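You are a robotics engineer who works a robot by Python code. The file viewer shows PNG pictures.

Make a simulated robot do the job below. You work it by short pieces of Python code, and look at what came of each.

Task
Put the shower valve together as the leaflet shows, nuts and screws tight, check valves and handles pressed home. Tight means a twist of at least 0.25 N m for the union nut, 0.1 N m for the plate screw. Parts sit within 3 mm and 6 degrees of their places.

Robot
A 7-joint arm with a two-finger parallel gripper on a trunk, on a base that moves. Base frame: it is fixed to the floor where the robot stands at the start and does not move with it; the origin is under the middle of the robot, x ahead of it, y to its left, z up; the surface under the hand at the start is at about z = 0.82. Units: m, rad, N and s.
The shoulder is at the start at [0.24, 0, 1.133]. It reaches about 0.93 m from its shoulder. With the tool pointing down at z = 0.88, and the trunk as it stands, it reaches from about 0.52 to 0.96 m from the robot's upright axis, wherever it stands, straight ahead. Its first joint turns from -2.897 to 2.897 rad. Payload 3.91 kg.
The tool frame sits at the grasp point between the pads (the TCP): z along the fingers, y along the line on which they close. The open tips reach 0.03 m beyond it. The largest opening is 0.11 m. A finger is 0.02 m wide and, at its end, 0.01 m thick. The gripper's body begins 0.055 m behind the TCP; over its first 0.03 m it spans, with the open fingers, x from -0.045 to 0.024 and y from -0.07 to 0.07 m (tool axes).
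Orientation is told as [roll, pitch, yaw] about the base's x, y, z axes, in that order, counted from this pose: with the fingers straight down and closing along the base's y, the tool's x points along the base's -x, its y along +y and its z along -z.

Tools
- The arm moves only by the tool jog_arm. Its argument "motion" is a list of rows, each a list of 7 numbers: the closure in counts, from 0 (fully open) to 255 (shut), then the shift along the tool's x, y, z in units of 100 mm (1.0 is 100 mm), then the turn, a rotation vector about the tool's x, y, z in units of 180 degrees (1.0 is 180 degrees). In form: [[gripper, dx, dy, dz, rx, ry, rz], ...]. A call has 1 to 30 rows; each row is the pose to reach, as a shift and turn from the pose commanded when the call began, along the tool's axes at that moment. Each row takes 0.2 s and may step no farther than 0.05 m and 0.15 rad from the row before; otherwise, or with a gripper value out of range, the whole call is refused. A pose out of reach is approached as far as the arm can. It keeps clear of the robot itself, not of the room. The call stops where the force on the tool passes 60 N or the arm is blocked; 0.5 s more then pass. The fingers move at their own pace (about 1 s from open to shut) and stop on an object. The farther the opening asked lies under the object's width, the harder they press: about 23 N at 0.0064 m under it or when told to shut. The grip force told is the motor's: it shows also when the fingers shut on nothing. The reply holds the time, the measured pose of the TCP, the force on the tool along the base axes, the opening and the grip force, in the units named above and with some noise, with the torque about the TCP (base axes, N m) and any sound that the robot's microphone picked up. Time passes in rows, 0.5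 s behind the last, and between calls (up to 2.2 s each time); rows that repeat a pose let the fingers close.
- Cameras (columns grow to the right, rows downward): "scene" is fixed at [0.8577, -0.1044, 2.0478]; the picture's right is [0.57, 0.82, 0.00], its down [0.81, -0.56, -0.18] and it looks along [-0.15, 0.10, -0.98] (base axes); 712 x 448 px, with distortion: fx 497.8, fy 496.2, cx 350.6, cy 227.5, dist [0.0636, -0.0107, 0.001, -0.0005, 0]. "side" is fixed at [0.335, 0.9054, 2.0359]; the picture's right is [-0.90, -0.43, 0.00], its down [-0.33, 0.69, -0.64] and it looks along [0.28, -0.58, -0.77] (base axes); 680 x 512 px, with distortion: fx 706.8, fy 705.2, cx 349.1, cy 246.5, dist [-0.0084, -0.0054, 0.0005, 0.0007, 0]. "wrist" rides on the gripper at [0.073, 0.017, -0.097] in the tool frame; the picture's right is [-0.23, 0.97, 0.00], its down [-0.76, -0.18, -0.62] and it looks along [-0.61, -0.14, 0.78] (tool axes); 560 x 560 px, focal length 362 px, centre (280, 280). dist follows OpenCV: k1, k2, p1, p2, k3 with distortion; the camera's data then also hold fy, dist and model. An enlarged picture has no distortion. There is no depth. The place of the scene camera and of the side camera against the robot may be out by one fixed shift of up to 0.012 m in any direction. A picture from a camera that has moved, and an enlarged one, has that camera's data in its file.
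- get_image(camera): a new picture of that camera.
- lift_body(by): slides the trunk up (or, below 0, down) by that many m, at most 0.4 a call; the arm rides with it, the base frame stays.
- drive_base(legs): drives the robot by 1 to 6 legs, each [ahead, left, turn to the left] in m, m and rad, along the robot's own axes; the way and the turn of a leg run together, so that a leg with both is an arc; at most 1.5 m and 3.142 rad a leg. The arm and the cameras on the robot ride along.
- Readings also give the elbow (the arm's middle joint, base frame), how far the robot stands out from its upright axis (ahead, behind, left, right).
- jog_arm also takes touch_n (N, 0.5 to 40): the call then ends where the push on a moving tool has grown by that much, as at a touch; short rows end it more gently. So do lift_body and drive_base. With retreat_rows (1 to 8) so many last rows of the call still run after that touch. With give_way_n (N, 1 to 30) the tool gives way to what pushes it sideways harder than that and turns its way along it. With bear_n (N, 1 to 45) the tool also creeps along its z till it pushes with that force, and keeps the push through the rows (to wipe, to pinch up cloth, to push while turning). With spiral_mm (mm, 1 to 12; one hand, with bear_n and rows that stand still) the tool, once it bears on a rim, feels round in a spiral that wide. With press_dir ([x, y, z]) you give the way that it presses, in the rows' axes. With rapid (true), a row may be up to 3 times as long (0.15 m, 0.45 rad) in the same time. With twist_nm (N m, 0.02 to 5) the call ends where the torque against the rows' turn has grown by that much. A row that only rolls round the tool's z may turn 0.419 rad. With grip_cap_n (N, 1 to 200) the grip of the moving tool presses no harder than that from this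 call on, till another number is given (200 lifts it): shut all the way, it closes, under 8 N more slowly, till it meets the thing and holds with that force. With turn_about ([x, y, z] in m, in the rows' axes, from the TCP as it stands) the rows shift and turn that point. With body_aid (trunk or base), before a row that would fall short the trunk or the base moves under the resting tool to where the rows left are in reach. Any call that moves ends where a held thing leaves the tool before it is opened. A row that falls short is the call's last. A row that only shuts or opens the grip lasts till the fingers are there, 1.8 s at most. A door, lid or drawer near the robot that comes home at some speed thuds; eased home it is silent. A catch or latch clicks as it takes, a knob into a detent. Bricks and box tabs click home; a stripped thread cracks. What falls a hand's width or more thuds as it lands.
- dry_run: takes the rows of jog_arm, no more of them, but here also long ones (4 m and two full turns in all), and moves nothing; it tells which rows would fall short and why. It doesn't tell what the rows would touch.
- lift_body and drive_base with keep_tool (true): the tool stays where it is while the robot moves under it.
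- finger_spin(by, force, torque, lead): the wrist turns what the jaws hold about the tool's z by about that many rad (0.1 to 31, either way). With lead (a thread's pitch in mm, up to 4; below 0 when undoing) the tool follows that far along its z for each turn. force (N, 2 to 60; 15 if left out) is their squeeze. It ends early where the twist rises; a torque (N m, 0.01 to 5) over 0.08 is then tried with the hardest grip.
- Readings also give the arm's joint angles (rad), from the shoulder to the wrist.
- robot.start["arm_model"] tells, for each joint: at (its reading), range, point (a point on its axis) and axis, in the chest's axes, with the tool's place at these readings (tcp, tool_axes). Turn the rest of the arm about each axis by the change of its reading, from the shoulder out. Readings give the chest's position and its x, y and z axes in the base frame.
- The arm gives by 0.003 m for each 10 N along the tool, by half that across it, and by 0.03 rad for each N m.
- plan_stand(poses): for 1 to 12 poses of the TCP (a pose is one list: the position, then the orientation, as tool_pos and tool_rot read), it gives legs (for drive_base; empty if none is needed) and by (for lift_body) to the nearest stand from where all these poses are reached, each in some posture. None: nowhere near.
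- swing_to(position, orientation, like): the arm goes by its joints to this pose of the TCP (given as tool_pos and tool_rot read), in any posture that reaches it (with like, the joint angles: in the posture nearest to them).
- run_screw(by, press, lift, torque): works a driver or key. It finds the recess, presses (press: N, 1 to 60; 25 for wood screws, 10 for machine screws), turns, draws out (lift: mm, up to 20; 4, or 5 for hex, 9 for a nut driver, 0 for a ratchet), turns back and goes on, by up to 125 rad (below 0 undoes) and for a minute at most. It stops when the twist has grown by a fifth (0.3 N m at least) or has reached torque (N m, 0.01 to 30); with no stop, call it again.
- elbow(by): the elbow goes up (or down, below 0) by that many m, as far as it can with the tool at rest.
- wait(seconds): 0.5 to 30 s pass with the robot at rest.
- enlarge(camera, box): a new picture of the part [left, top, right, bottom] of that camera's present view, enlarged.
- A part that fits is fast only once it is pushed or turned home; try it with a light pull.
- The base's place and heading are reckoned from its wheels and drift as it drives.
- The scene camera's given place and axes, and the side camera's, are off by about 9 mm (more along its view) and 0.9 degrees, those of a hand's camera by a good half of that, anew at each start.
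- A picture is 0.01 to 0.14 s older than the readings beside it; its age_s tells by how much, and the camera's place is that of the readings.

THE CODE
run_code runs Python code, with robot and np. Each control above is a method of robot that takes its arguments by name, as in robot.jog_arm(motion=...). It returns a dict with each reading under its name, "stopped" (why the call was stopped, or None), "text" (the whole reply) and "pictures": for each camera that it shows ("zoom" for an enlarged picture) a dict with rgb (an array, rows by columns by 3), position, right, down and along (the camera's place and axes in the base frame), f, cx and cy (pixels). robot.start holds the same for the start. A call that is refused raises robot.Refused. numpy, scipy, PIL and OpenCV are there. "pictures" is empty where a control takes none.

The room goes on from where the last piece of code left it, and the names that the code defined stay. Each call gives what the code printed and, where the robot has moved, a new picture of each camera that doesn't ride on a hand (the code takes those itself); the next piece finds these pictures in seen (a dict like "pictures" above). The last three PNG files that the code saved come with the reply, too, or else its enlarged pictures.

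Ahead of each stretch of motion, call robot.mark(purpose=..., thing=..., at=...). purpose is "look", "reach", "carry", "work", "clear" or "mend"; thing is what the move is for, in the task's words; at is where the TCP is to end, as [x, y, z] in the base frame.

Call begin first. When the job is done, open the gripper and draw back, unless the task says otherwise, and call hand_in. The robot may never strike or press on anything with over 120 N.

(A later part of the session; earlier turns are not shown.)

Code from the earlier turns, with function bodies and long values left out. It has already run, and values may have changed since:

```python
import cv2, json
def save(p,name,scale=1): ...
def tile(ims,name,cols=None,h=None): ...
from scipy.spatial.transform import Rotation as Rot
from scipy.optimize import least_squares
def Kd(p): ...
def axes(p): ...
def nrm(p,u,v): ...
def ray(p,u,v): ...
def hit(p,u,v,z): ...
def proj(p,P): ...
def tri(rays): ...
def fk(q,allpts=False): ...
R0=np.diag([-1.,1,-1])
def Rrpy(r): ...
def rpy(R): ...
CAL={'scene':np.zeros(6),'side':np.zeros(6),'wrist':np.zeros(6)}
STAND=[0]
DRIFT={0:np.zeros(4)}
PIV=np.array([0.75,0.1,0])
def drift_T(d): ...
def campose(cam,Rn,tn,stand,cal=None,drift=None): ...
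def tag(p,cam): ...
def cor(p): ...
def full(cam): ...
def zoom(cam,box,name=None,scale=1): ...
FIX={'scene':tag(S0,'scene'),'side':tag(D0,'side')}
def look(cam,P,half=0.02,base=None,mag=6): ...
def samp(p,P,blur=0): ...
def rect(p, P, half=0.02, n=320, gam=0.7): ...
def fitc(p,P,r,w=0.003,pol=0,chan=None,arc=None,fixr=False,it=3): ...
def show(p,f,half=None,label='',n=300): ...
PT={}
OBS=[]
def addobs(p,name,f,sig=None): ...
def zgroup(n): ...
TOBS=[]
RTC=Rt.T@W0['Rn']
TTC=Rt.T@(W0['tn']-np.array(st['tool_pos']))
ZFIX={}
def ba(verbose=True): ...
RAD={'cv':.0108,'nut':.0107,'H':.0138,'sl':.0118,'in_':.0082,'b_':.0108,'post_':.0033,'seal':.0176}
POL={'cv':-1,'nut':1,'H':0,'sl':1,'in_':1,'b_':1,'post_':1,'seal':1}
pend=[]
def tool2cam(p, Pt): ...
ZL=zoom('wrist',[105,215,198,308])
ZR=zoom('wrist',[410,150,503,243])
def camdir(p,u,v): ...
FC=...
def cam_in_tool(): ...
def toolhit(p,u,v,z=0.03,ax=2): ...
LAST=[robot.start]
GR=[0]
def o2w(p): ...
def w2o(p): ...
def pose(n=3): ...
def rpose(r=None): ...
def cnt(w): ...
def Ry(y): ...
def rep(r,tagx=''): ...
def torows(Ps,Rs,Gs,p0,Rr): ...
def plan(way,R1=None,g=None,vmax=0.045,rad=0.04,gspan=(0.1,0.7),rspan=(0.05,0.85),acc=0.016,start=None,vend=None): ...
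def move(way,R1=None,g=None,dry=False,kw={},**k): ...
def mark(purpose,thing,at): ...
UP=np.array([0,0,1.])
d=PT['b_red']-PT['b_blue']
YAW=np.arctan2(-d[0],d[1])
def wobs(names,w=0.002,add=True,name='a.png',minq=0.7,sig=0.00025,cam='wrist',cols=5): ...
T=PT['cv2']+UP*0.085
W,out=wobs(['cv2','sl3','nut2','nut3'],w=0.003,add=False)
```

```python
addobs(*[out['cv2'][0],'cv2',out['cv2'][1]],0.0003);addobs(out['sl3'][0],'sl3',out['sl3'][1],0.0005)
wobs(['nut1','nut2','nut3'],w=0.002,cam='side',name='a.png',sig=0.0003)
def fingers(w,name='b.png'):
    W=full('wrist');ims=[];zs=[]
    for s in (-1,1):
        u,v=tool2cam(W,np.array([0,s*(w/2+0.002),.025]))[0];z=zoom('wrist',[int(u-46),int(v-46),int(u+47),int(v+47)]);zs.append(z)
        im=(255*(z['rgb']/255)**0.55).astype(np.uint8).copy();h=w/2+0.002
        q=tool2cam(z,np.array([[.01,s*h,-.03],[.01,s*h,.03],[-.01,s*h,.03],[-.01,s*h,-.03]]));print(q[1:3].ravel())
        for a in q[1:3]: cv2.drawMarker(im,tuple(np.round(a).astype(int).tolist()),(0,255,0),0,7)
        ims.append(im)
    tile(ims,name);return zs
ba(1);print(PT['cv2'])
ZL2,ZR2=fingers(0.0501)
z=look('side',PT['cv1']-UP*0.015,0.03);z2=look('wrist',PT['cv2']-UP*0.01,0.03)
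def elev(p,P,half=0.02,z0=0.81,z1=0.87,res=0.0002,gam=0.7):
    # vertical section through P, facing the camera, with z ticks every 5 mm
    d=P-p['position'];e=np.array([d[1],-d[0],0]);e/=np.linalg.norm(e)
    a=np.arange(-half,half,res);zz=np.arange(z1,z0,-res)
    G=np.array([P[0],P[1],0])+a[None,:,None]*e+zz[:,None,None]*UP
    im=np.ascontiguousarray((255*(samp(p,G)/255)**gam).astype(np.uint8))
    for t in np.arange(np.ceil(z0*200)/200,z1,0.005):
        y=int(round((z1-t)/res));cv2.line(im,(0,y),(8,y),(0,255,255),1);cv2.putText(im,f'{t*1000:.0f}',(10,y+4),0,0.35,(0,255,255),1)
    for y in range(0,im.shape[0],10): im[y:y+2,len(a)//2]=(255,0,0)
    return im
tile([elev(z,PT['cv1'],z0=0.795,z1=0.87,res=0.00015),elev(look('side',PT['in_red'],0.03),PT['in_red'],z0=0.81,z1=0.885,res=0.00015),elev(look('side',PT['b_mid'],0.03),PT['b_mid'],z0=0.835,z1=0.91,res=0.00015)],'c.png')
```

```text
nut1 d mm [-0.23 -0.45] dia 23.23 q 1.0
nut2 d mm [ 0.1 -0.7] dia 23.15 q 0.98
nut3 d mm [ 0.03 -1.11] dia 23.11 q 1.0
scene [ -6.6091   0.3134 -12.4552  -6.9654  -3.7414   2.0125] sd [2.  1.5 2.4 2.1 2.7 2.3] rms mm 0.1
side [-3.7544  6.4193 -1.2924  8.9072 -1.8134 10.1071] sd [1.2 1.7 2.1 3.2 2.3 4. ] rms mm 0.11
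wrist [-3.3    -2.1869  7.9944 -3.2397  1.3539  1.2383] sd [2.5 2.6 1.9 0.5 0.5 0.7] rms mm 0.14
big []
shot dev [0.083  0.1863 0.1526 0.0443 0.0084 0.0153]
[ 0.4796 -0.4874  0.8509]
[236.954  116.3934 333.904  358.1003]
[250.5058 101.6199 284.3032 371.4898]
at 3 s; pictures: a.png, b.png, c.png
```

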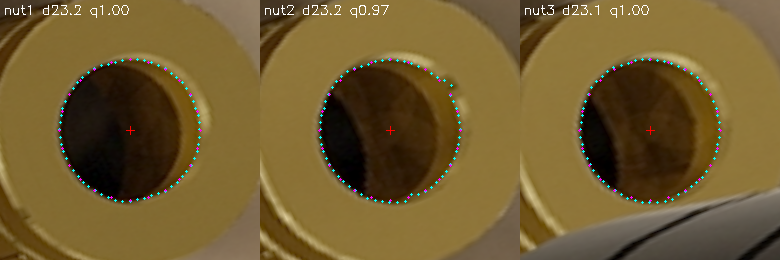

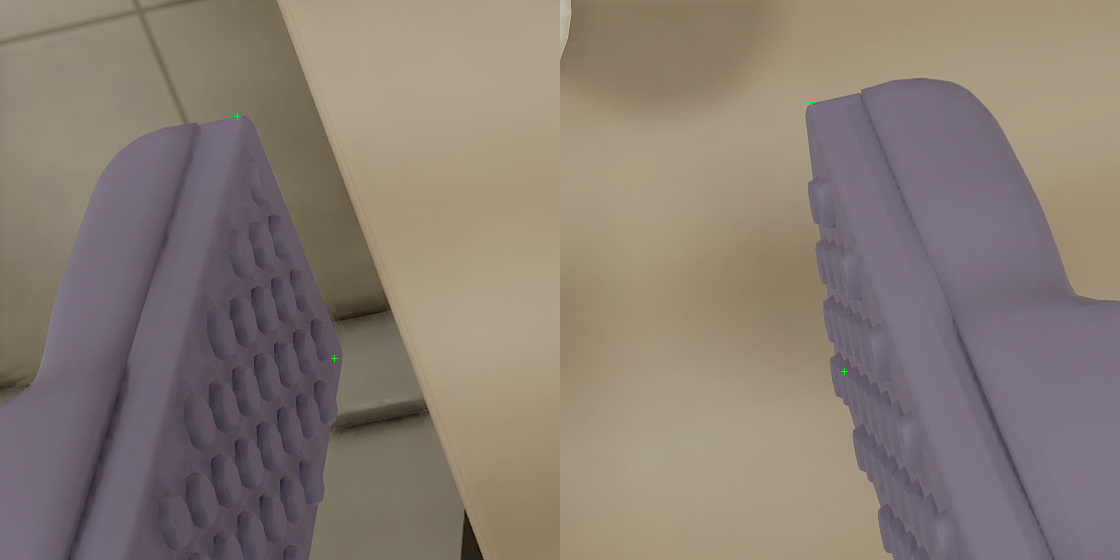

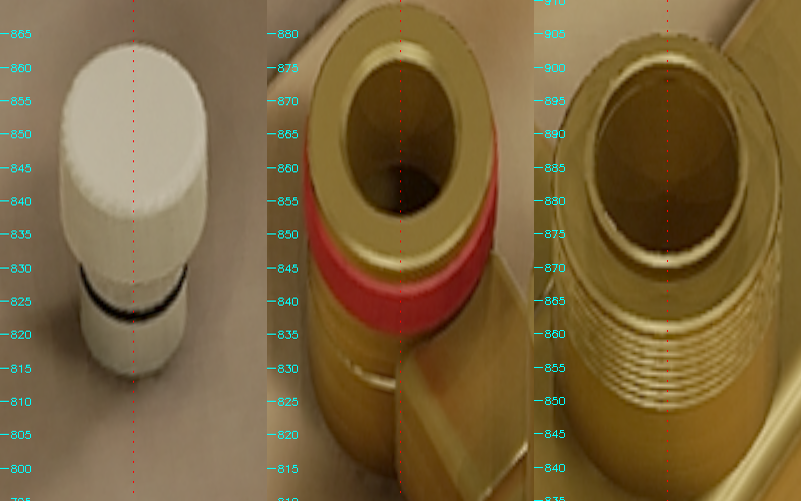

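```python
FC2=[(ZL2,(247,114),[.01,-1,.03]),(ZL2,(343,356),[-.01,-1,.03]),(ZR2,(245,103),[.01,1,.03])]
TOBS[:]=[(np.array([P[0],np.sign(P[1])*0.0561,P[2]]),camdir(z,*uv),0.0003) for z,uv,P in FC]+[(np.array([P[0],P[1]*0.02615,P[2]]),camdir(z,*uv),0.0003) for z,uv,P in FC2]
ba(1);print(PT['cv2'],PT['in_blue'])
def line(T,R1=None,g=None,n=None,step=0.02,kw={},hold=0,gend=None,tagx='line',start=None):
    p0,Rr=start or rpose();R1=Rr if R1 is None else R1;T=np.array(T,float);g=GR[0] if g is None else g
    rv=Rot.from_matrix(Rr.T@R1).as_rotvec();n=n or max(1,int(np.ceil(np.linalg.norm(T-p0)/step)),int(np.ceil(np.linalg.norm(rv)/0.13)))
    u=np.arange(1,n+1)/n
    if n>2 and 'touch_n' not in kw: u=0.5*u+0.5*(1-np.cos(np.pi*u))/2
    Ps=[p0+(T-p0)*x for x in u]+[T]*hold;Rs=[Rr@Rot.from_rotvec(rv*x).as_matrix() for x in u]+[R1]*hold;Gs=[g]*(n+hold)
    if gend is not None: Ps.append(T);Rs.append(R1);Gs.append(gend)
    r=robot.jog_arm(motion=torows(Ps,Rs,Gs,p0,Rr),**kw);GR[0]=Gs[-1] if not r['stopped'] else g;return rep(r,tagx)
def grip(g,**kw):
    r=robot.jog_arm(motion=[[float(g),0,0,0,0,0,0]],**kw);GR[0]=g;return rep(r,'grip')
T=PT['cv2']+UP*0.021
line(T,Ry(YAW),g=cnt(0.04),step=0.015)
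W,out=wobs(['cv2'],add=False);save(W,'b.png')
```

```text
scene [ -6.6844   0.2414 -13.2802  -6.2202  -2.6944   2.6745] sd [2.  1.5 2.1 2.1 2.7 2.3] rms mm 0.1
side [-3.7879  5.8626 -1.9263  8.7068 -0.6143 10.1636] sd [1.2 1.5 1.8 2.9 2.2 3.9] rms mm 0.11
wrist [-3.215  -1.5736  7.3293 -3.3712  1.0545  3.357 ] sd [2.5 2.4 1.6 0.4 0.4 0.4] rms mm 0.16
big []
shot dev [0.0572 0.1573 0.1707 0.0408 0.0074 0.022 ]
[ 0.4808 -0.488   0.8485] [ 0.7363 -0.0186  0.8623]
line t 4.4 pos [ 0.4799 -0.4878  0.8698] rpy [ 0.003  0.004 -0.279] F [-1.0, -0.3, -0.2] T [-0.01, -0.05, 0.01] w 0.0403 fg 0.0 | stop: None
    ["joints allow a turn about the tool's z of: [1.396, -4.538]"]
cv2 d mm [ 0.94 -0.54] dia 22.27 q 0.88
at 4 s; pictures: scene, side, a.png, b.png
```

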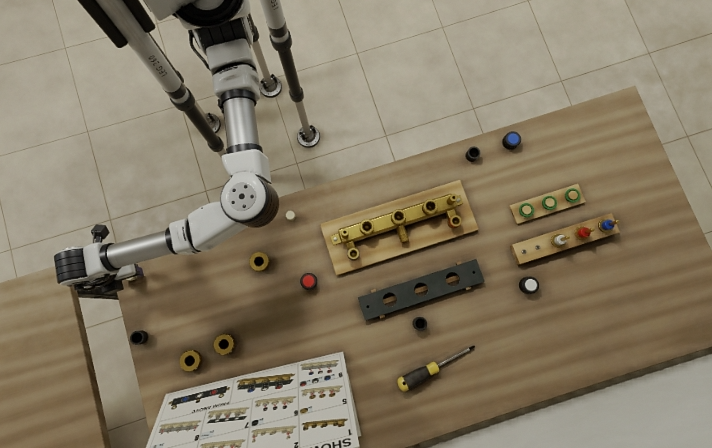

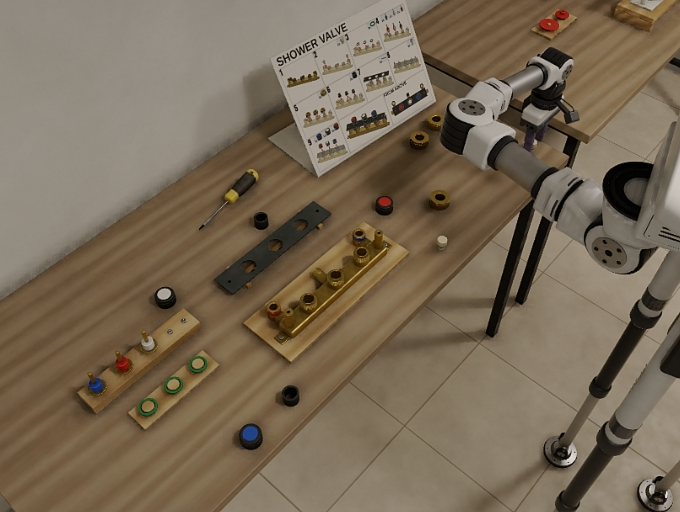

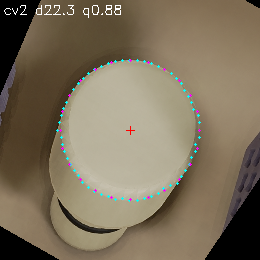

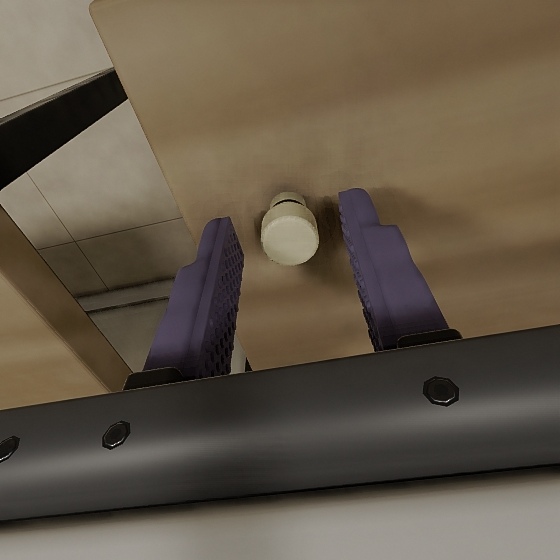

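```python
CMD=[(np.array([0.4806,-0.4879,0.8700]),Rrpy([0.001,0.006,YAW-0.002]))]
def send(Ps,Rs,Gs,start,tagx,**kw):
    r=robot.jog_arm(motion=torows(Ps,Rs,Gs,*start),**kw);rep(r,tagx)
    if r['stopped'] or any(k in kw for k in('bear_n','give_way_n')): CMD[0]=rpose()
    else: CMD[0]=(np.array(Ps[-1]),Rs[-1])
    GR[0]=Gs[-1] if not r['stopped'] else Gs[0]
    return r
def move(way,R1=None,g=None,dry=False,kw={},**k):
    Ps,Rs,Gs,p0,Rr=plan(way,R1,g,start=CMD[0],**k)
    if dry: print(len(Ps),robot.dry_run(motion=torows(Ps,Rs,Gs,p0,Rr)[-30:])['text']);return
    for i in range(0,len(Ps),30):
        r=send(Ps[i:i+30],Rs[i:i+30],Gs[i:i+30],CMD[0],'move',**kw)
        if r['stopped']: break
    return r
def line(T,R1=None,g=None,n=None,step=0.02,kw={},hold=0,gend=None,tagx='line'):
    p0,Rr=CMD[0];R1=Rr if R1 is None else R1;T=np.array(T,float);g=GR[0] if g is None else g
    rv=Rot.from_matrix(Rr.T@R1).as_rotvec();n=n or max(1,int(np.ceil(np.linalg.norm(T-p0)/step)),int(np.ceil(np.linalg.norm(rv)/0.1)))
    u=np.arange(1,n+1)/n
    if n>2 and 'touch_n' not in kw: u=0.5*u+0.5*(1-np.cos(np.pi*u))/2
    Ps=[p0+(T-p0)*x for x in u]+[T]*hold;Rs=[Rr@Rot.from_rotvec(rv*x).as_matrix() for x in u]+[R1]*hold;Gs=[g]*(n+hold)
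    if gend is not None: Ps.append(T);Rs.append(R1);Gs.append(gend)
    return send(Ps,Rs,Gs,CMD[0],tagx,**kw)
def rep(r,tagx=''):
    LAST[0]=r;p,R=rpose(r)
    print(tagx,'t',r['clock'],'pos',p,'rpy',np.round(rpy(R),3),'F',r['contact_force'],'T',r['torque'],'w',r['gripper_width'],'fg',r['finger_force'],'| stop:',r['stopped'])
    known=('clock','tool_pos','tool_rot','contact_force','torque:','gripper_width','finger_force','joint angles','elbow','trunk travel','robot x','stands out','chest','joints allow')
    ex=[l for l in r['text'].split('\n') if not l.startswith(known)]
    if ex: print('   ',ex)
    return r
addobs(out['cv2'][0],'cv2',out['cv2'][1],0.0003);ba(0);print(PT['cv2'])
T=np.r_[PT['cv2'][:2],0.870]
line(T,Ry(YAW),gend=255)
W,out=wobs(['cv2'],add=False);save(W,'b.png')
```

```text
[ 0.481  -0.4882  0.8491]
line t 5.4 pos [ 0.4796 -0.4891  0.8686] rpy [ 0.003  0.004 -0.279] F [0.7, -0.1, 0.3] T [-0.05, -0.03, -0.01] w 0.0206 fg 22.8 | stop: None
cv2 d mm [-0.84 -0.41] dia 21.99 q 0.74
at 5 s; pictures: scene, side, a.png, b.png
```

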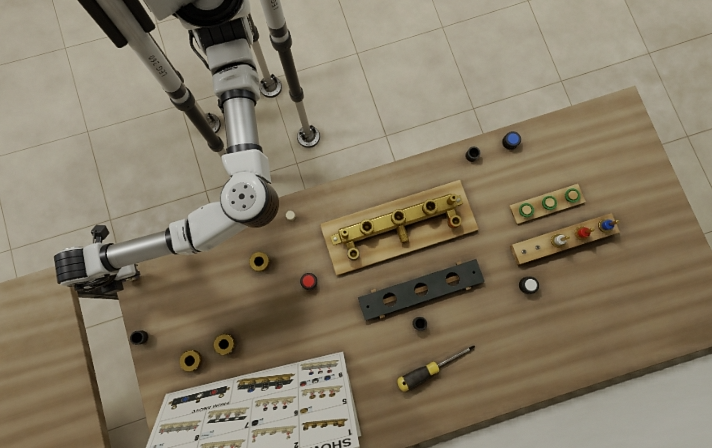

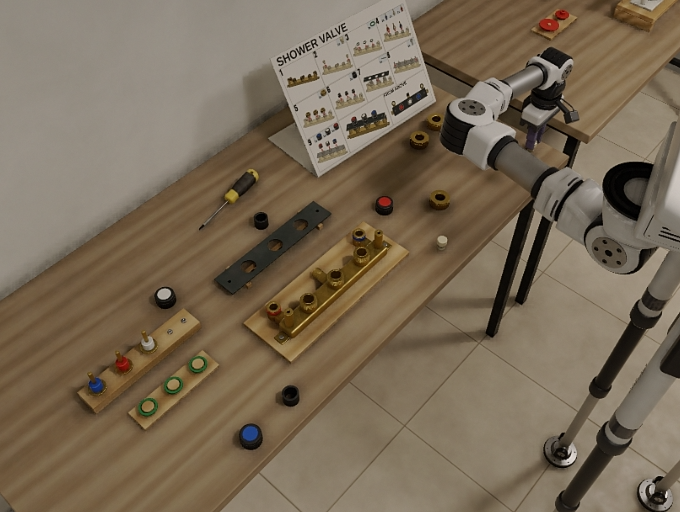

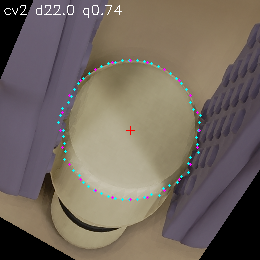

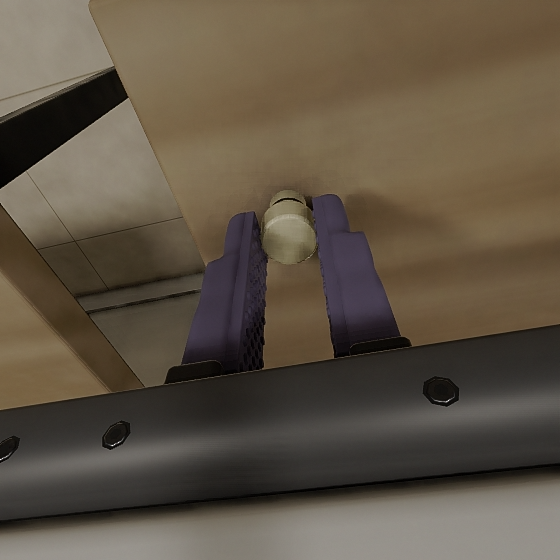

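```python
import inspect
def ba(verbose=True):
    names=sorted({o['name'] for o in OBS});groups=sorted({zgroup(n) for n in names});stands=sorted({o['stand'] for o in OBS if o['cam']=='wrist' and o['stand']})
    shots=sorted({o['shot'] for o in OBS if o['cam']=='wrist'})
    ni={n:i for i,n in enumerate(names)};gi={g:i for i,g in enumerate(groups)};si={s:i for i,s in enumerate(shots)}
    x0=np.r_[CAL['scene'],CAL['side'],CAL['wrist'],np.concatenate([PT[n][:2] for n in names]),[np.mean([PT[n][2] for n in names if zgroup(n)==g]) for g in groups],np.concatenate([DRIFT[s] for s in stands]) if stands else [],np.zeros(6*len(shots))]
    a=18;b=a+2*len(names);c=b+len(groups);e=c+4*len(stands)
    I=np.array([ni[o['name']] for o in OBS]);G=np.array([gi[zgroup(o['name'])] for o in OBS]);Rn=np.array([o['Rn'] for o in OBS]);tn=np.array([o['tn'] for o in OBS]);dd=np.array([o['d'] for o in OBS]);sg=np.array([o['sig'] for o in OBS])
    C=np.array([['scene','side','wrist'].index(o['cam']) for o in OBS]);SH=np.array([si[o['shot']] if o['cam']=='wrist' else len(shots) for o in OBS]);ST=np.array([stands.index(o['stand']) if o['cam']=='wrist' and o['stand'] else len(stands) for o in OBS])
    e1=np.cross(dd,[0,1,0]);e1/=np.linalg.norm(e1,axis=1)[:,None];e2=np.cross(dd,e1)
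    def raw(x):
        P=np.c_[x[a:b].reshape(-1,2)[I],x[b:c][G]]
        cal=x[:18].reshape(3,6)[C]+np.r_[x[e:],np.zeros(6)].reshape(-1,6)[SH]
        dr=np.r_[x[c:e],np.zeros(4)].reshape(-1,4)[ST]
        P=Rot.from_rotvec(np.c_[0*dr[:,:2],-dr[:,3]]).apply(P-PIV-dr[:,:3])+PIV
        X=np.einsum('nij,ni->nj',Rn,P-tn)-cal[:,3:];X=Rot.from_rotvec(-cal[:,:3]).apply(X)
        return np.c_[(X*e1).sum(1),(X*e2).sum(1)]
    def rob(r): return np.sign(r)*np.sqrt(2*4*(np.sqrt(1+r*r/4)-1))
    TP=np.array([t[0] for t in TOBS]);TD=np.array([t[1] for t in TOBS]);TS=np.array([t[2] for t in TOBS])
    def f(x):
        r=[rob((raw(x)/sg[:,None]).ravel())]
        r.append(x[:18]/np.r_[[.01]*3,[.009]*3,[.01]*3,[.009]*3,[.006]*3,[.003]*3])
        r.append(x[c:e]/np.tile([.02,.02,.0007,.03],len(stands)))
        r.append(x[e:]/np.tile([.0015]*3+[.0005]*3,len(shots)))
        X=Rot.from_rotvec(-x[12:15]).apply((TP-TTC)@RTC-x[15:18]);r.append((np.cross(X,TD)/TS[:,None]).ravel())
        for g,(z,s) in ZFIX.items():
            if g in gi: r.append([(x[b+gi[g]]-z)/s])
        return np.concatenate(r)
    sol=least_squares(f,x0,x_scale=1e-3,max_nfev=15);x=sol.x
    sd=np.sqrt(np.diag(np.linalg.pinv(sol.jac.T@sol.jac)))
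    for i,k in enumerate(('scene','side','wrist')): CAL[k]=x[6*i:6*i+6].copy()
    for n in names: PT[n]=np.r_[x[a+2*ni[n]:a+2*ni[n]+2],x[b+gi[zgroup(n)]]]
    for i,s in enumerate(stands): DRIFT[s]=x[c+4*i:c+4*i+4].copy()
    res=np.linalg.norm(raw(x),axis=1)
    if verbose:
        for i,k in enumerate(CAL): print(k,np.round(CAL[k]*1000,1),'sd',np.round(sd[6*i:6*i+6]*1000,1),'rms mm',round(1000*np.sqrt((res[C==i]**2).mean()),2))
        for i,s in enumerate(stands): print('drift',s,np.round(DRIFT[s]*1000,1),np.round(sd[c+4*i:c+4*i+4]*1000,1))
        print('big',[(o['cam'],o['name'],round(r*1000,1)) for o,r in zip(OBS,res) if r>max(0.0006,3*o['sig'])],'shot dev',np.round(np.abs(x[e:].reshape(-1,6)).max(0)*1000,1))
        if verbose==2:
            for n in names: print(n,PT[n],np.round(1000*np.r_[sd[a+2*ni[n]:a+2*ni[n]+2],sd[b+gi[zgroup(n)]]],1))
    for p in FIX.values(): cor(p)
ba(1)
mark('carry','check valve',PT['in_blue']+UP*0.032)
p=CMD[0][0];T=np.r_[PT['in_blue'][:2],0.955]
move([np.r_[p[:2],0.965],T+UP*0.02,T],Ry(YAW),rad=0.06)
W,out=wobs(['in_blue','post_blue','b_blue','b_mid','redH'],w=0.003,add=False);save(W,'b.png')
```

```text
scene [ -6.7   0.2 -13.4  -6.2  -2.4   2.2] sd [2.  1.5 2.3 2.3 2.7 2.7] rms mm 0.1
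side [-3.7  5.8 -2.   8.6 -0.9 10. ] sd [1.2 1.7 2.  3.2 2.3 4.4] rms mm 0.11
wrist [-4.1 -2.3  6.8 -3.2  0.9  3.3] sd [2.7 2.6 1.8 0.4 0.4 0.4] rms mm 0.14
big [] shot dev [0.4 0.3 0.4 0.1 0.3 0.2]
move t 9.3 pos [ 0.7387 -0.0187  0.9563] rpy [ 0.002  0.    -0.278] F [0.0, 0.8, 0.0] T [-0.02, -0.03, 0.01] w 0.0206 fg 23.3 | stop: None
in_blue d mm [-0.12  0.38] dia 16.74 q 1.0
post_blue d mm [-1.07  0.95] dia 7.3 q 0.82
b_blue d mm [-0.44  1.33] dia 22.22 q 0.78
redH d mm [-0.18 -0.95] dia 28.25 q 0.97
at 9 s; pictures: scene, side, a.png, b.png
```

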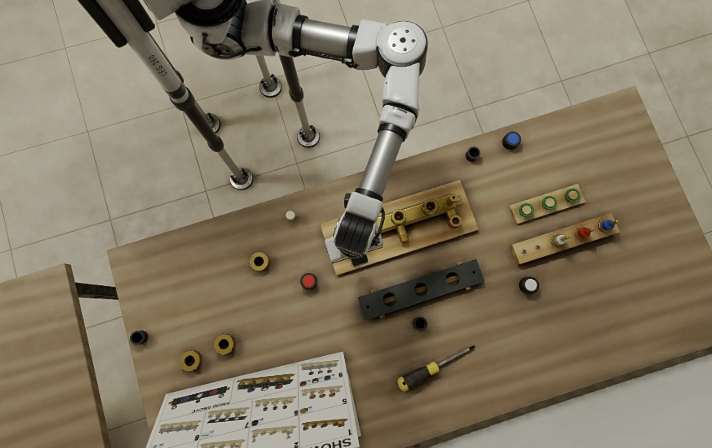

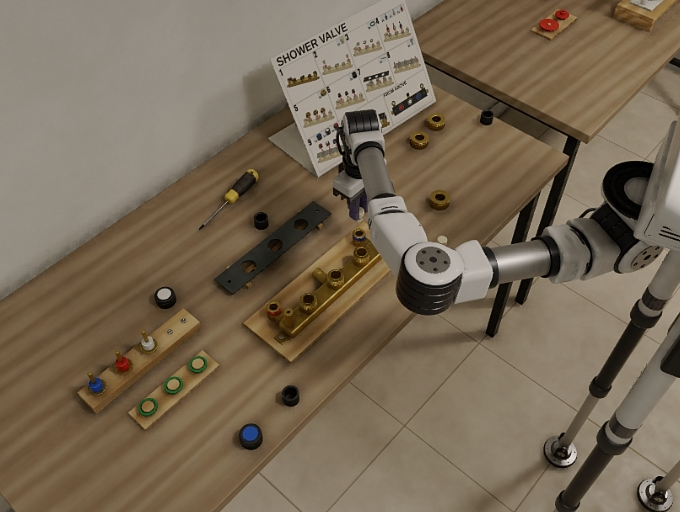

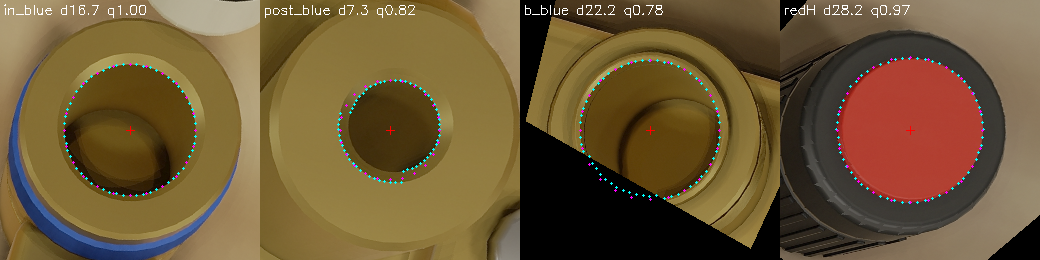

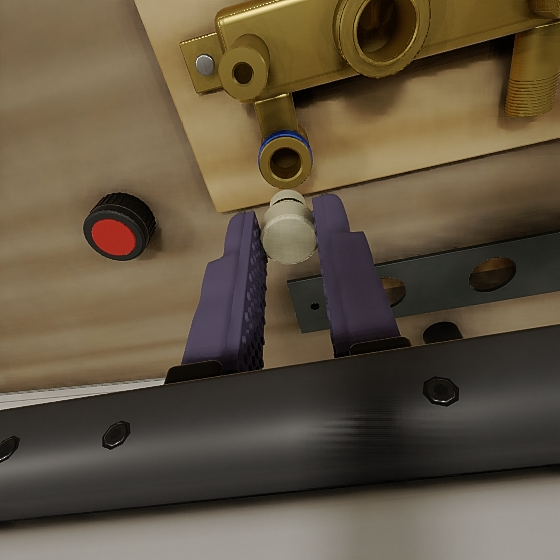

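```python
for k,s in (('in_blue',0.00015),('post_blue',0.0003),('redH',0.0002),('b_blue',0.0004)): addobs(out[k][0],k,out[k][1],s)
ba(1);print(PT['in_blue'])
def toolpic(p):
    # the same wrist picture with its camera placed in the tool frame, flipped so that z is up (x ahead, like yaw 0)
    R,t=cam_in_tool();q=dict(p);q['position']=R0@t;q['right'],q['down'],q['along']=(R0@R).T;return q
def overlay(p,circs,gam=0.6,scale=1.5,n=60):
    im=(255*(p['rgb']/255)**gam).astype(np.uint8);im=cv2.resize(im,None,fx=scale,fy=scale,interpolation=cv2.INTER_CUBIC)
    th=np.linspace(0,2*np.pi,n,endpoint=False)
    for j,(P,r) in enumerate(circs):
        q=(proj(p,np.array(P)+r*np.c_[np.cos(th),np.sin(th),0*th])+0.5)*scale-0.5
        for a in q: cv2.circle(im,(int(round(a[0])),int(round(a[1]))),1,[(255,0,255),(0,255,255),(255,0,0),(0,255,0),(0,0,255)][j%5],-1)
    return im
def handzoom(zt=0.035,half=0.02):
    W=full('wrist');u,v=tool2cam(W,np.array([0,0,zt]))[0];h=max(46,int(half*362/0.15))
    return toolpic(zoom('wrist',[int(u-h),int(v-h),int(u+h+1),int(v+h+1)]))
hz=handzoom()
f=fitc(hz,[0,0,-0.0205],0.011,w=0.0015);print(f['P'],f['r'],f['q'])
save(overlay(hz,[([0,0,-.0205],.011),([0,0,-.032],.011),([0,0,-.039],.0078),([0,0,-.049],.0075)]),'a.png')
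```

```text
scene [ -7.1   0.3 -14.7  -6.2  -4.1   1.8] sd [2.  1.5 1.4 1.8 2.5 1.4] rms mm 0.11
side [-3.9  4.9 -3.  10.5 -0.7  8.7] sd [1.2 1.2 1.2 2.  1.9 2.4] rms mm 0.12
wrist [-2.4  0.1  6.7 -3.6  1.2  3.4] sd [2.4 2.  1.5 0.3 0.4 0.4] rms mm 0.19
big [] shot dev [0.8 0.3 0.2 0.2 0.3 0.6]
[ 0.7358 -0.0181  0.8631]
[ 0.0004  0.0001 -0.0205] 0.011069006235972633 0.8666666666666667
at 9 s; pictures: a.png
```

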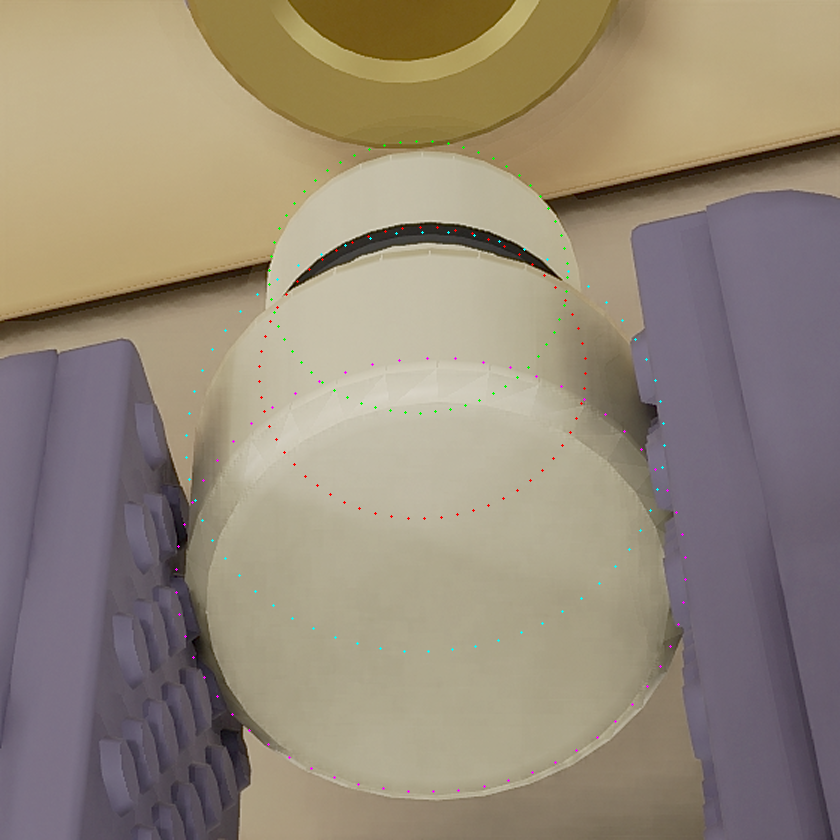

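```python
def resync(wp=0.5,wr=0.3):
    p,R=rpose();pc,Rc=CMD[0];CMD[0]=(pc+wp*(p-pc),Rc@Rot.from_rotvec(wr*Rot.from_matrix(Rc.T@R).as_rotvec()).as_matrix())
def aim(z,f_or_P,held,zplane=None):
    # world shift (xy) that brings the tool-frame point 'held' over the target seen in wrist picture z
    cor(z);P=np.array(f_or_P['P'] if isinstance(f_or_P,dict) else f_or_P)
    Rc,tc=cam_in_tool();Rw=axes(z)@Rc.T;pw=z['position']-Rw@tc
    d=P-(pw+Rw@np.array(held));return d
W,out=wobs(['in_blue'],add=False,name=None)
d=aim(*out['in_blue'],[-0.0003,0,0.049]);print(d,CMD[0][0],rpy(CMD[0][1]))
mark('work','check valve',PT['in_blue']+UP*0.031)
T=CMD[0][0]+d
line(T+UP*0.005,step=0.012)
line(T-UP*0.020,step=0.004,kw=dict(touch_n=6))
save(handzoom(0.04,0.03),'a.png')
```

```text
in_blue d mm [ 0.33 -0.05] dia 16.68 q 1.0
[-0.0009  0.0004 -0.0452] [ 0.7366 -0.0188  0.955 ] [ 0.      0.     -0.2802]
line t 10.5 pos [ 0.7358 -0.0186  0.914 ] rpy [ 0.002  0.    -0.278] F [0.3, -0.4, -0.6] T [0.03, 0.0, 0.0] w 0.0206 fg 22.6 | stop: None
line t 12.6 pos [ 0.7347 -0.0183  0.8957] rpy [ 0.002 -0.002 -0.278] F [0.5, -0.5, 0.8] T [0.04, -0.02, 0.02] w 0.0206 fg 23.4 | stop: stopped in row 7: the force on the tool changed by as much as was asked; the commanded pose now lies on the row's line, as far along as the tool got
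    ['heard: snap', "stopped in row 7: the force on the tool changed by as much as was asked; the commanded pose now lies on the row's line, as far along as the tool got"]
at 13 s; pictures: scene, side, a.png
```

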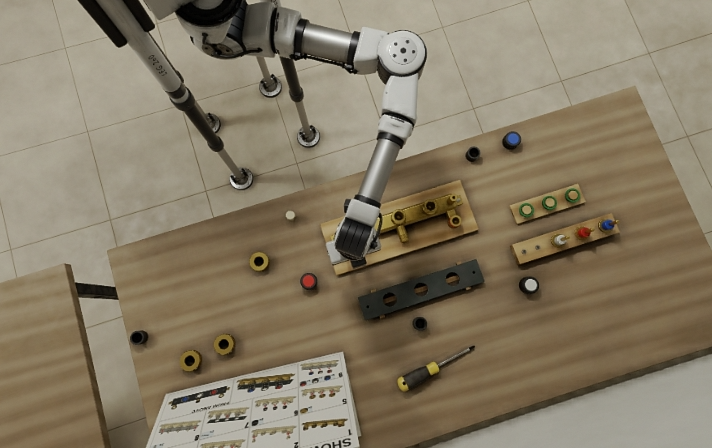

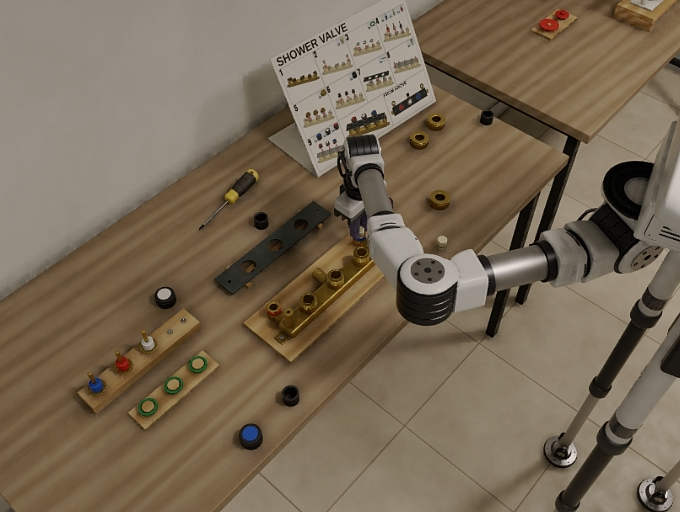

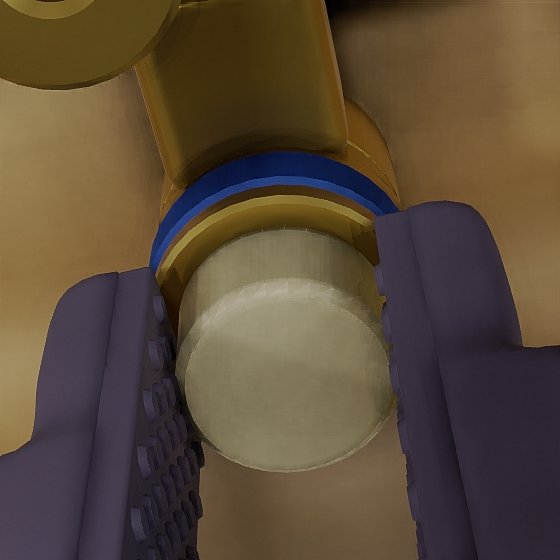

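```python
p=CMD[0][0].copy();R=Ry(YAW);CMD[0]=(p,R)
line(p-UP*0.004,n=2,hold=2,tagx='press')
line(p+UP*0.0015,n=2,hold=3,tagx='pull')
```

```text
press t 13.4 pos [ 0.7348 -0.0183  0.8957] rpy [ 0.003  0.002 -0.278] F [-2.3, 2.4, 8.6] T [0.1, 0.08, 0.0] w 0.0206 fg 23.2 | stop: None
    ['mean force: [-2.76, 1.87, 8.74]']
pull t 14.5 pos [ 0.7349 -0.0183  0.8957] rpy [ 0.003  0.002 -0.278] F [-1.8, 1.4, -2.0] T [0.04, 0.01, 0.0] w 0.0206 fg 23.1 | stop: None
    ['mean force: [-2.42, 1.75, -1.52]']
at 15 s; pictures: scene, side
```

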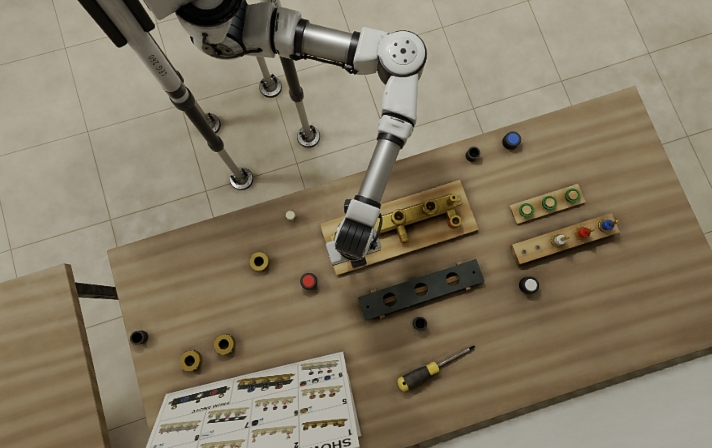

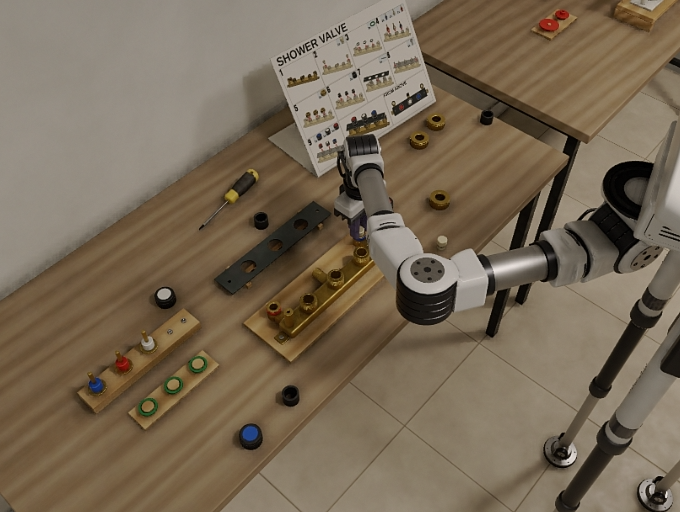

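```python
def send(Ps,Rs,Gs,start,tagx,**kw):
    r=robot.jog_arm(motion=torows(Ps,Rs,Gs,*start),**kw);rep(r,tagx)
    if any(k in kw for k in('bear_n','give_way_n')): CMD[0]=rpose()
    elif r['stopped']:
        p,R=rpose();Q=[start[0]]+list(Ps);RR=[start[1]]+list(Rs);best=(9,p,R)
        for i in range(len(Ps)):
            e=Q[i+1]-Q[i];t=np.clip((p-Q[i])@e/max(e@e,1e-12),0,1);c=Q[i]+t*e
            if np.linalg.norm(c-p)<best[0]: best=(np.linalg.norm(c-p),c,RR[i]@Rot.from_rotvec(t*Rot.from_matrix(RR[i].T@RR[i+1]).as_rotvec()).as_matrix())
        CMD[0]=best[1:] if 'twist_nm' not in kw else (p,R)
    else: CMD[0]=(np.array(Ps[-1]),Rs[-1])
    GR[0]=Gs[-1] if not r['stopped'] else Gs[0]
    return r
def rep(r,tagx=''):
    LAST[0]=r;p,R=rpose(r)
    print(tagx,'t',r['clock'],'pos',p,'rpy',np.round(rpy(R),3),'F',r['contact_force'],'T',r['torque'],'w',r['gripper_width'],'fg',r['finger_force'])
    known=('clock','tool_pos','tool_rot','contact_force','torque:','gripper_width','finger_force','joint angles','elbow','trunk travel','robot x','stands out','chest','joints allow')
    ex=[l for l in r['text'].split('\n') if not l.startswith(known)]
    if ex: print('   ',ex)
    return r
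CMD[0]=(np.array([0.7357,-0.0184,0.8972]),Ry(YAW))
def release(w,thing,at):
    mark('clear',thing,at);return grip(cnt(w))
release(0.04,'check valve',CMD[0][0])
mark('reach','check valve',PT['cv1']+UP*0.02)
p=CMD[0][0];T=PT['cv1']+UP*0.075
move([np.r_[p[:2],0.975],np.r_[T[:2],0.975],T],Ry(YAW),rad=0.035)
W,out=wobs(['cv1','redH','nut1'],add=False);save(W,'b.png')
tile([look('side',PT['in_blue'],0.03),look('scene',PT['in_blue'],0.03)],'c.png')
```

```text
grip t 15.3 pos [ 0.7367 -0.0196  0.8964] rpy [ 0.003  0.002 -0.278] F [0.0, -0.6, 0.1] T [0.03, -0.01, 0.01] w 0.0398 fg 0.0
    ['mean force: [-1.27, 0.84, -1.09]']
move t 17.6 pos [ 0.5699 -0.0928  0.9244] rpy [ 0.003  0.002 -0.278] F [-0.1, -0.5, -0.3] T [0.04, -0.03, 0.0] w 0.0398 fg 0.1
cv1 d mm [-0.67 -0.29] dia 22.1 q 0.98
redH d mm [0.05 1.97] dia 27.99 q 0.76
nut1 d mm [-1.24 -0.46] dia 23.1 q 0.72
at 18 s; pictures: scene, side, a.png, b.png, c.png
```

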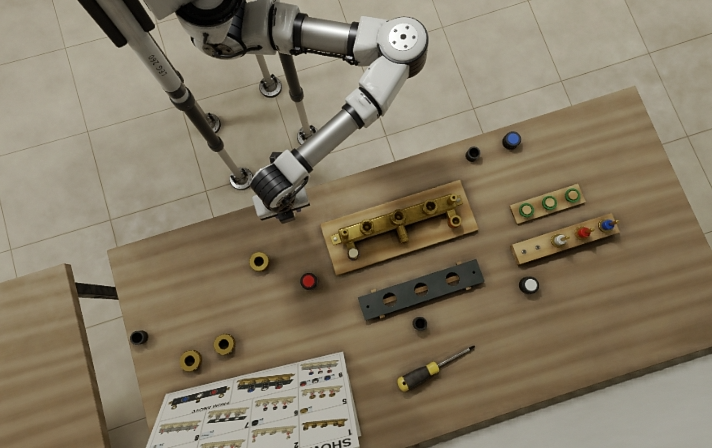

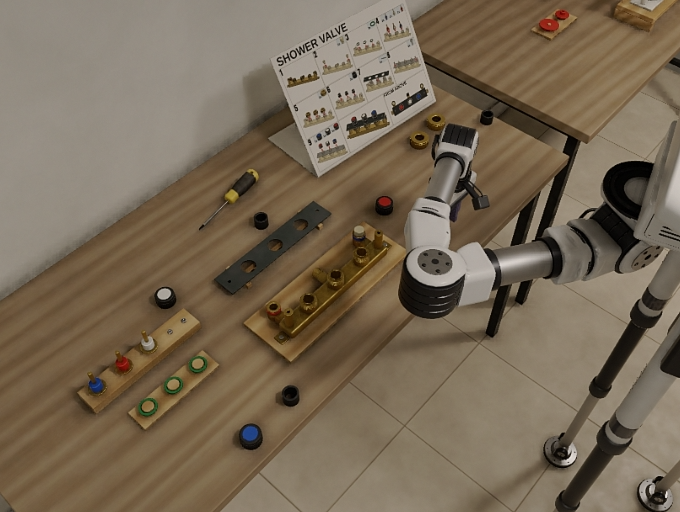

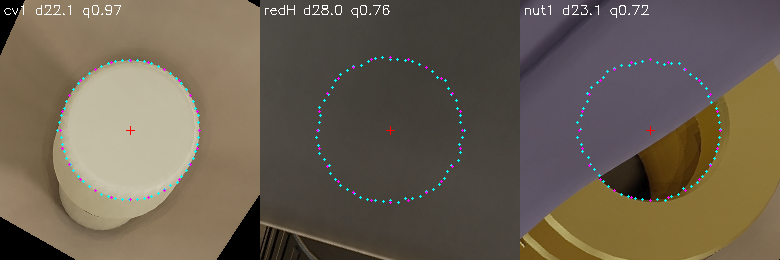

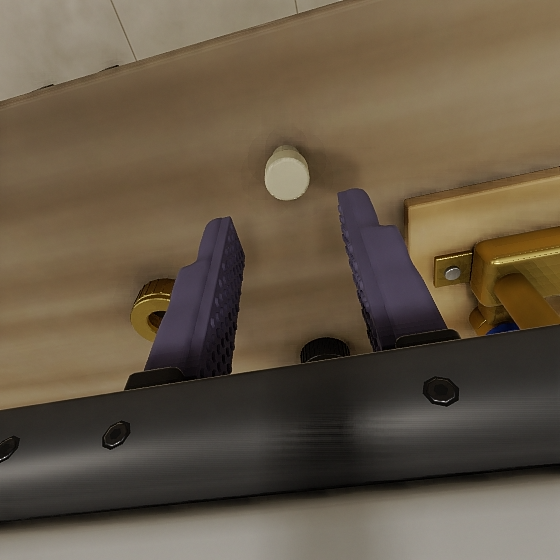

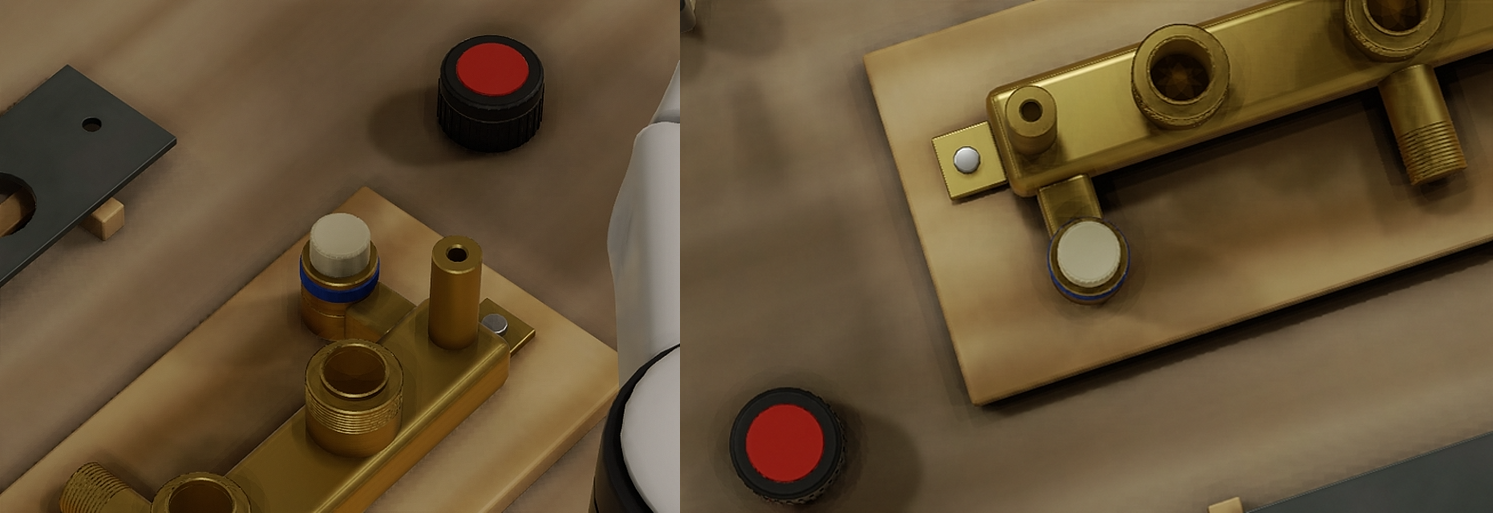

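```python
addobs(out['cv1'][0],'cv1',out['cv1'][1],0.0003);ba(0)
W,out=wobs(['cv1'],add=False,name=None)
d=aim(*out['cv1'],[0,0,0.0205]);print(d,PT['cv1'],CMD[0][0])
T=CMD[0][0]+d;T[2]=PT['cv1'][2]+0.0208
line(T,step=0.014,hold=1,gend=255)
hz=handzoom();f=fitc(hz,[0,0,-0.0205],0.011,w=0.0015);print(f['P'],f['r'],f['q'])
mark('carry','check valve',PT['in_red']+UP*0.032)
p=CMD[0][0];T=np.r_[PT['in_red'][:2],0.955]
move([np.r_[p[:2],0.985],T+UP*0.03,T],Ry(YAW),rad=0.05)
W,out=wobs(['in_red','post_red','b_red','whiteH'],w=0.002,add=False);save(W,'b.png')
hz=handzoom();f=fitc(hz,[0,0,-0.0205],0.011,w=0.0015);print(f['P'],f['r'],f['q'])
save(overlay(hz,[([0,0,-.0205],.011),([0,0,-.032],.011),([0,0,-.039],.0078),([0,0,-.049],.0075)],scale=1),'c.png')
```

```text
cv1 d mm [-0.45 -0.2 ] dia 22.09 q 0.98
[-0.      0.0006 -0.0546] [ 0.5691 -0.0923  0.8493] [ 0.5693 -0.0922  0.9243]
line t 19.5 pos [ 0.5706 -0.0918  0.869 ] rpy [ 0.003  0.002 -0.28 ] F [-0.1, -0.6, 0.5] T [0.02, 0.01, -0.01] w 0.0203 fg 23.1
    ['mean force: [0.01, 0.16, 0.01]']
[ 0.0003  0.0002 -0.0205] 0.010977304577588625 0.8666666666666667
move t 22.4 pos [0.7781 0.1932 0.9835] rpy [ 0.001  0.002 -0.281] F [0.0, 0.3, 0.3] T [-0.02, -0.02, -0.02] w 0.0203 fg 23.5
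    ['out of reach, approached as far as the arm can: row 12 (row 12: joint 7 at its end (1 is at the shoulder); short by 0.023 m and 0.0 rad)']
in_red d mm [ 1.03 -1.84] dia 16.52 q 1.0
post_red d mm [ 1.12 -1.74] dia 6.58 q 1.0
b_red d mm [ 1.02 -1.95] dia 21.94 q 1.0
whiteH d mm [ 0.82 -2.01] dia 27.82 q 0.85
[ 0.0003  0.0002 -0.0205] 0.01105335188410421 0.9083333333333333
at 22 s; pictures: scene, side, a.png, b.png, c.png
```

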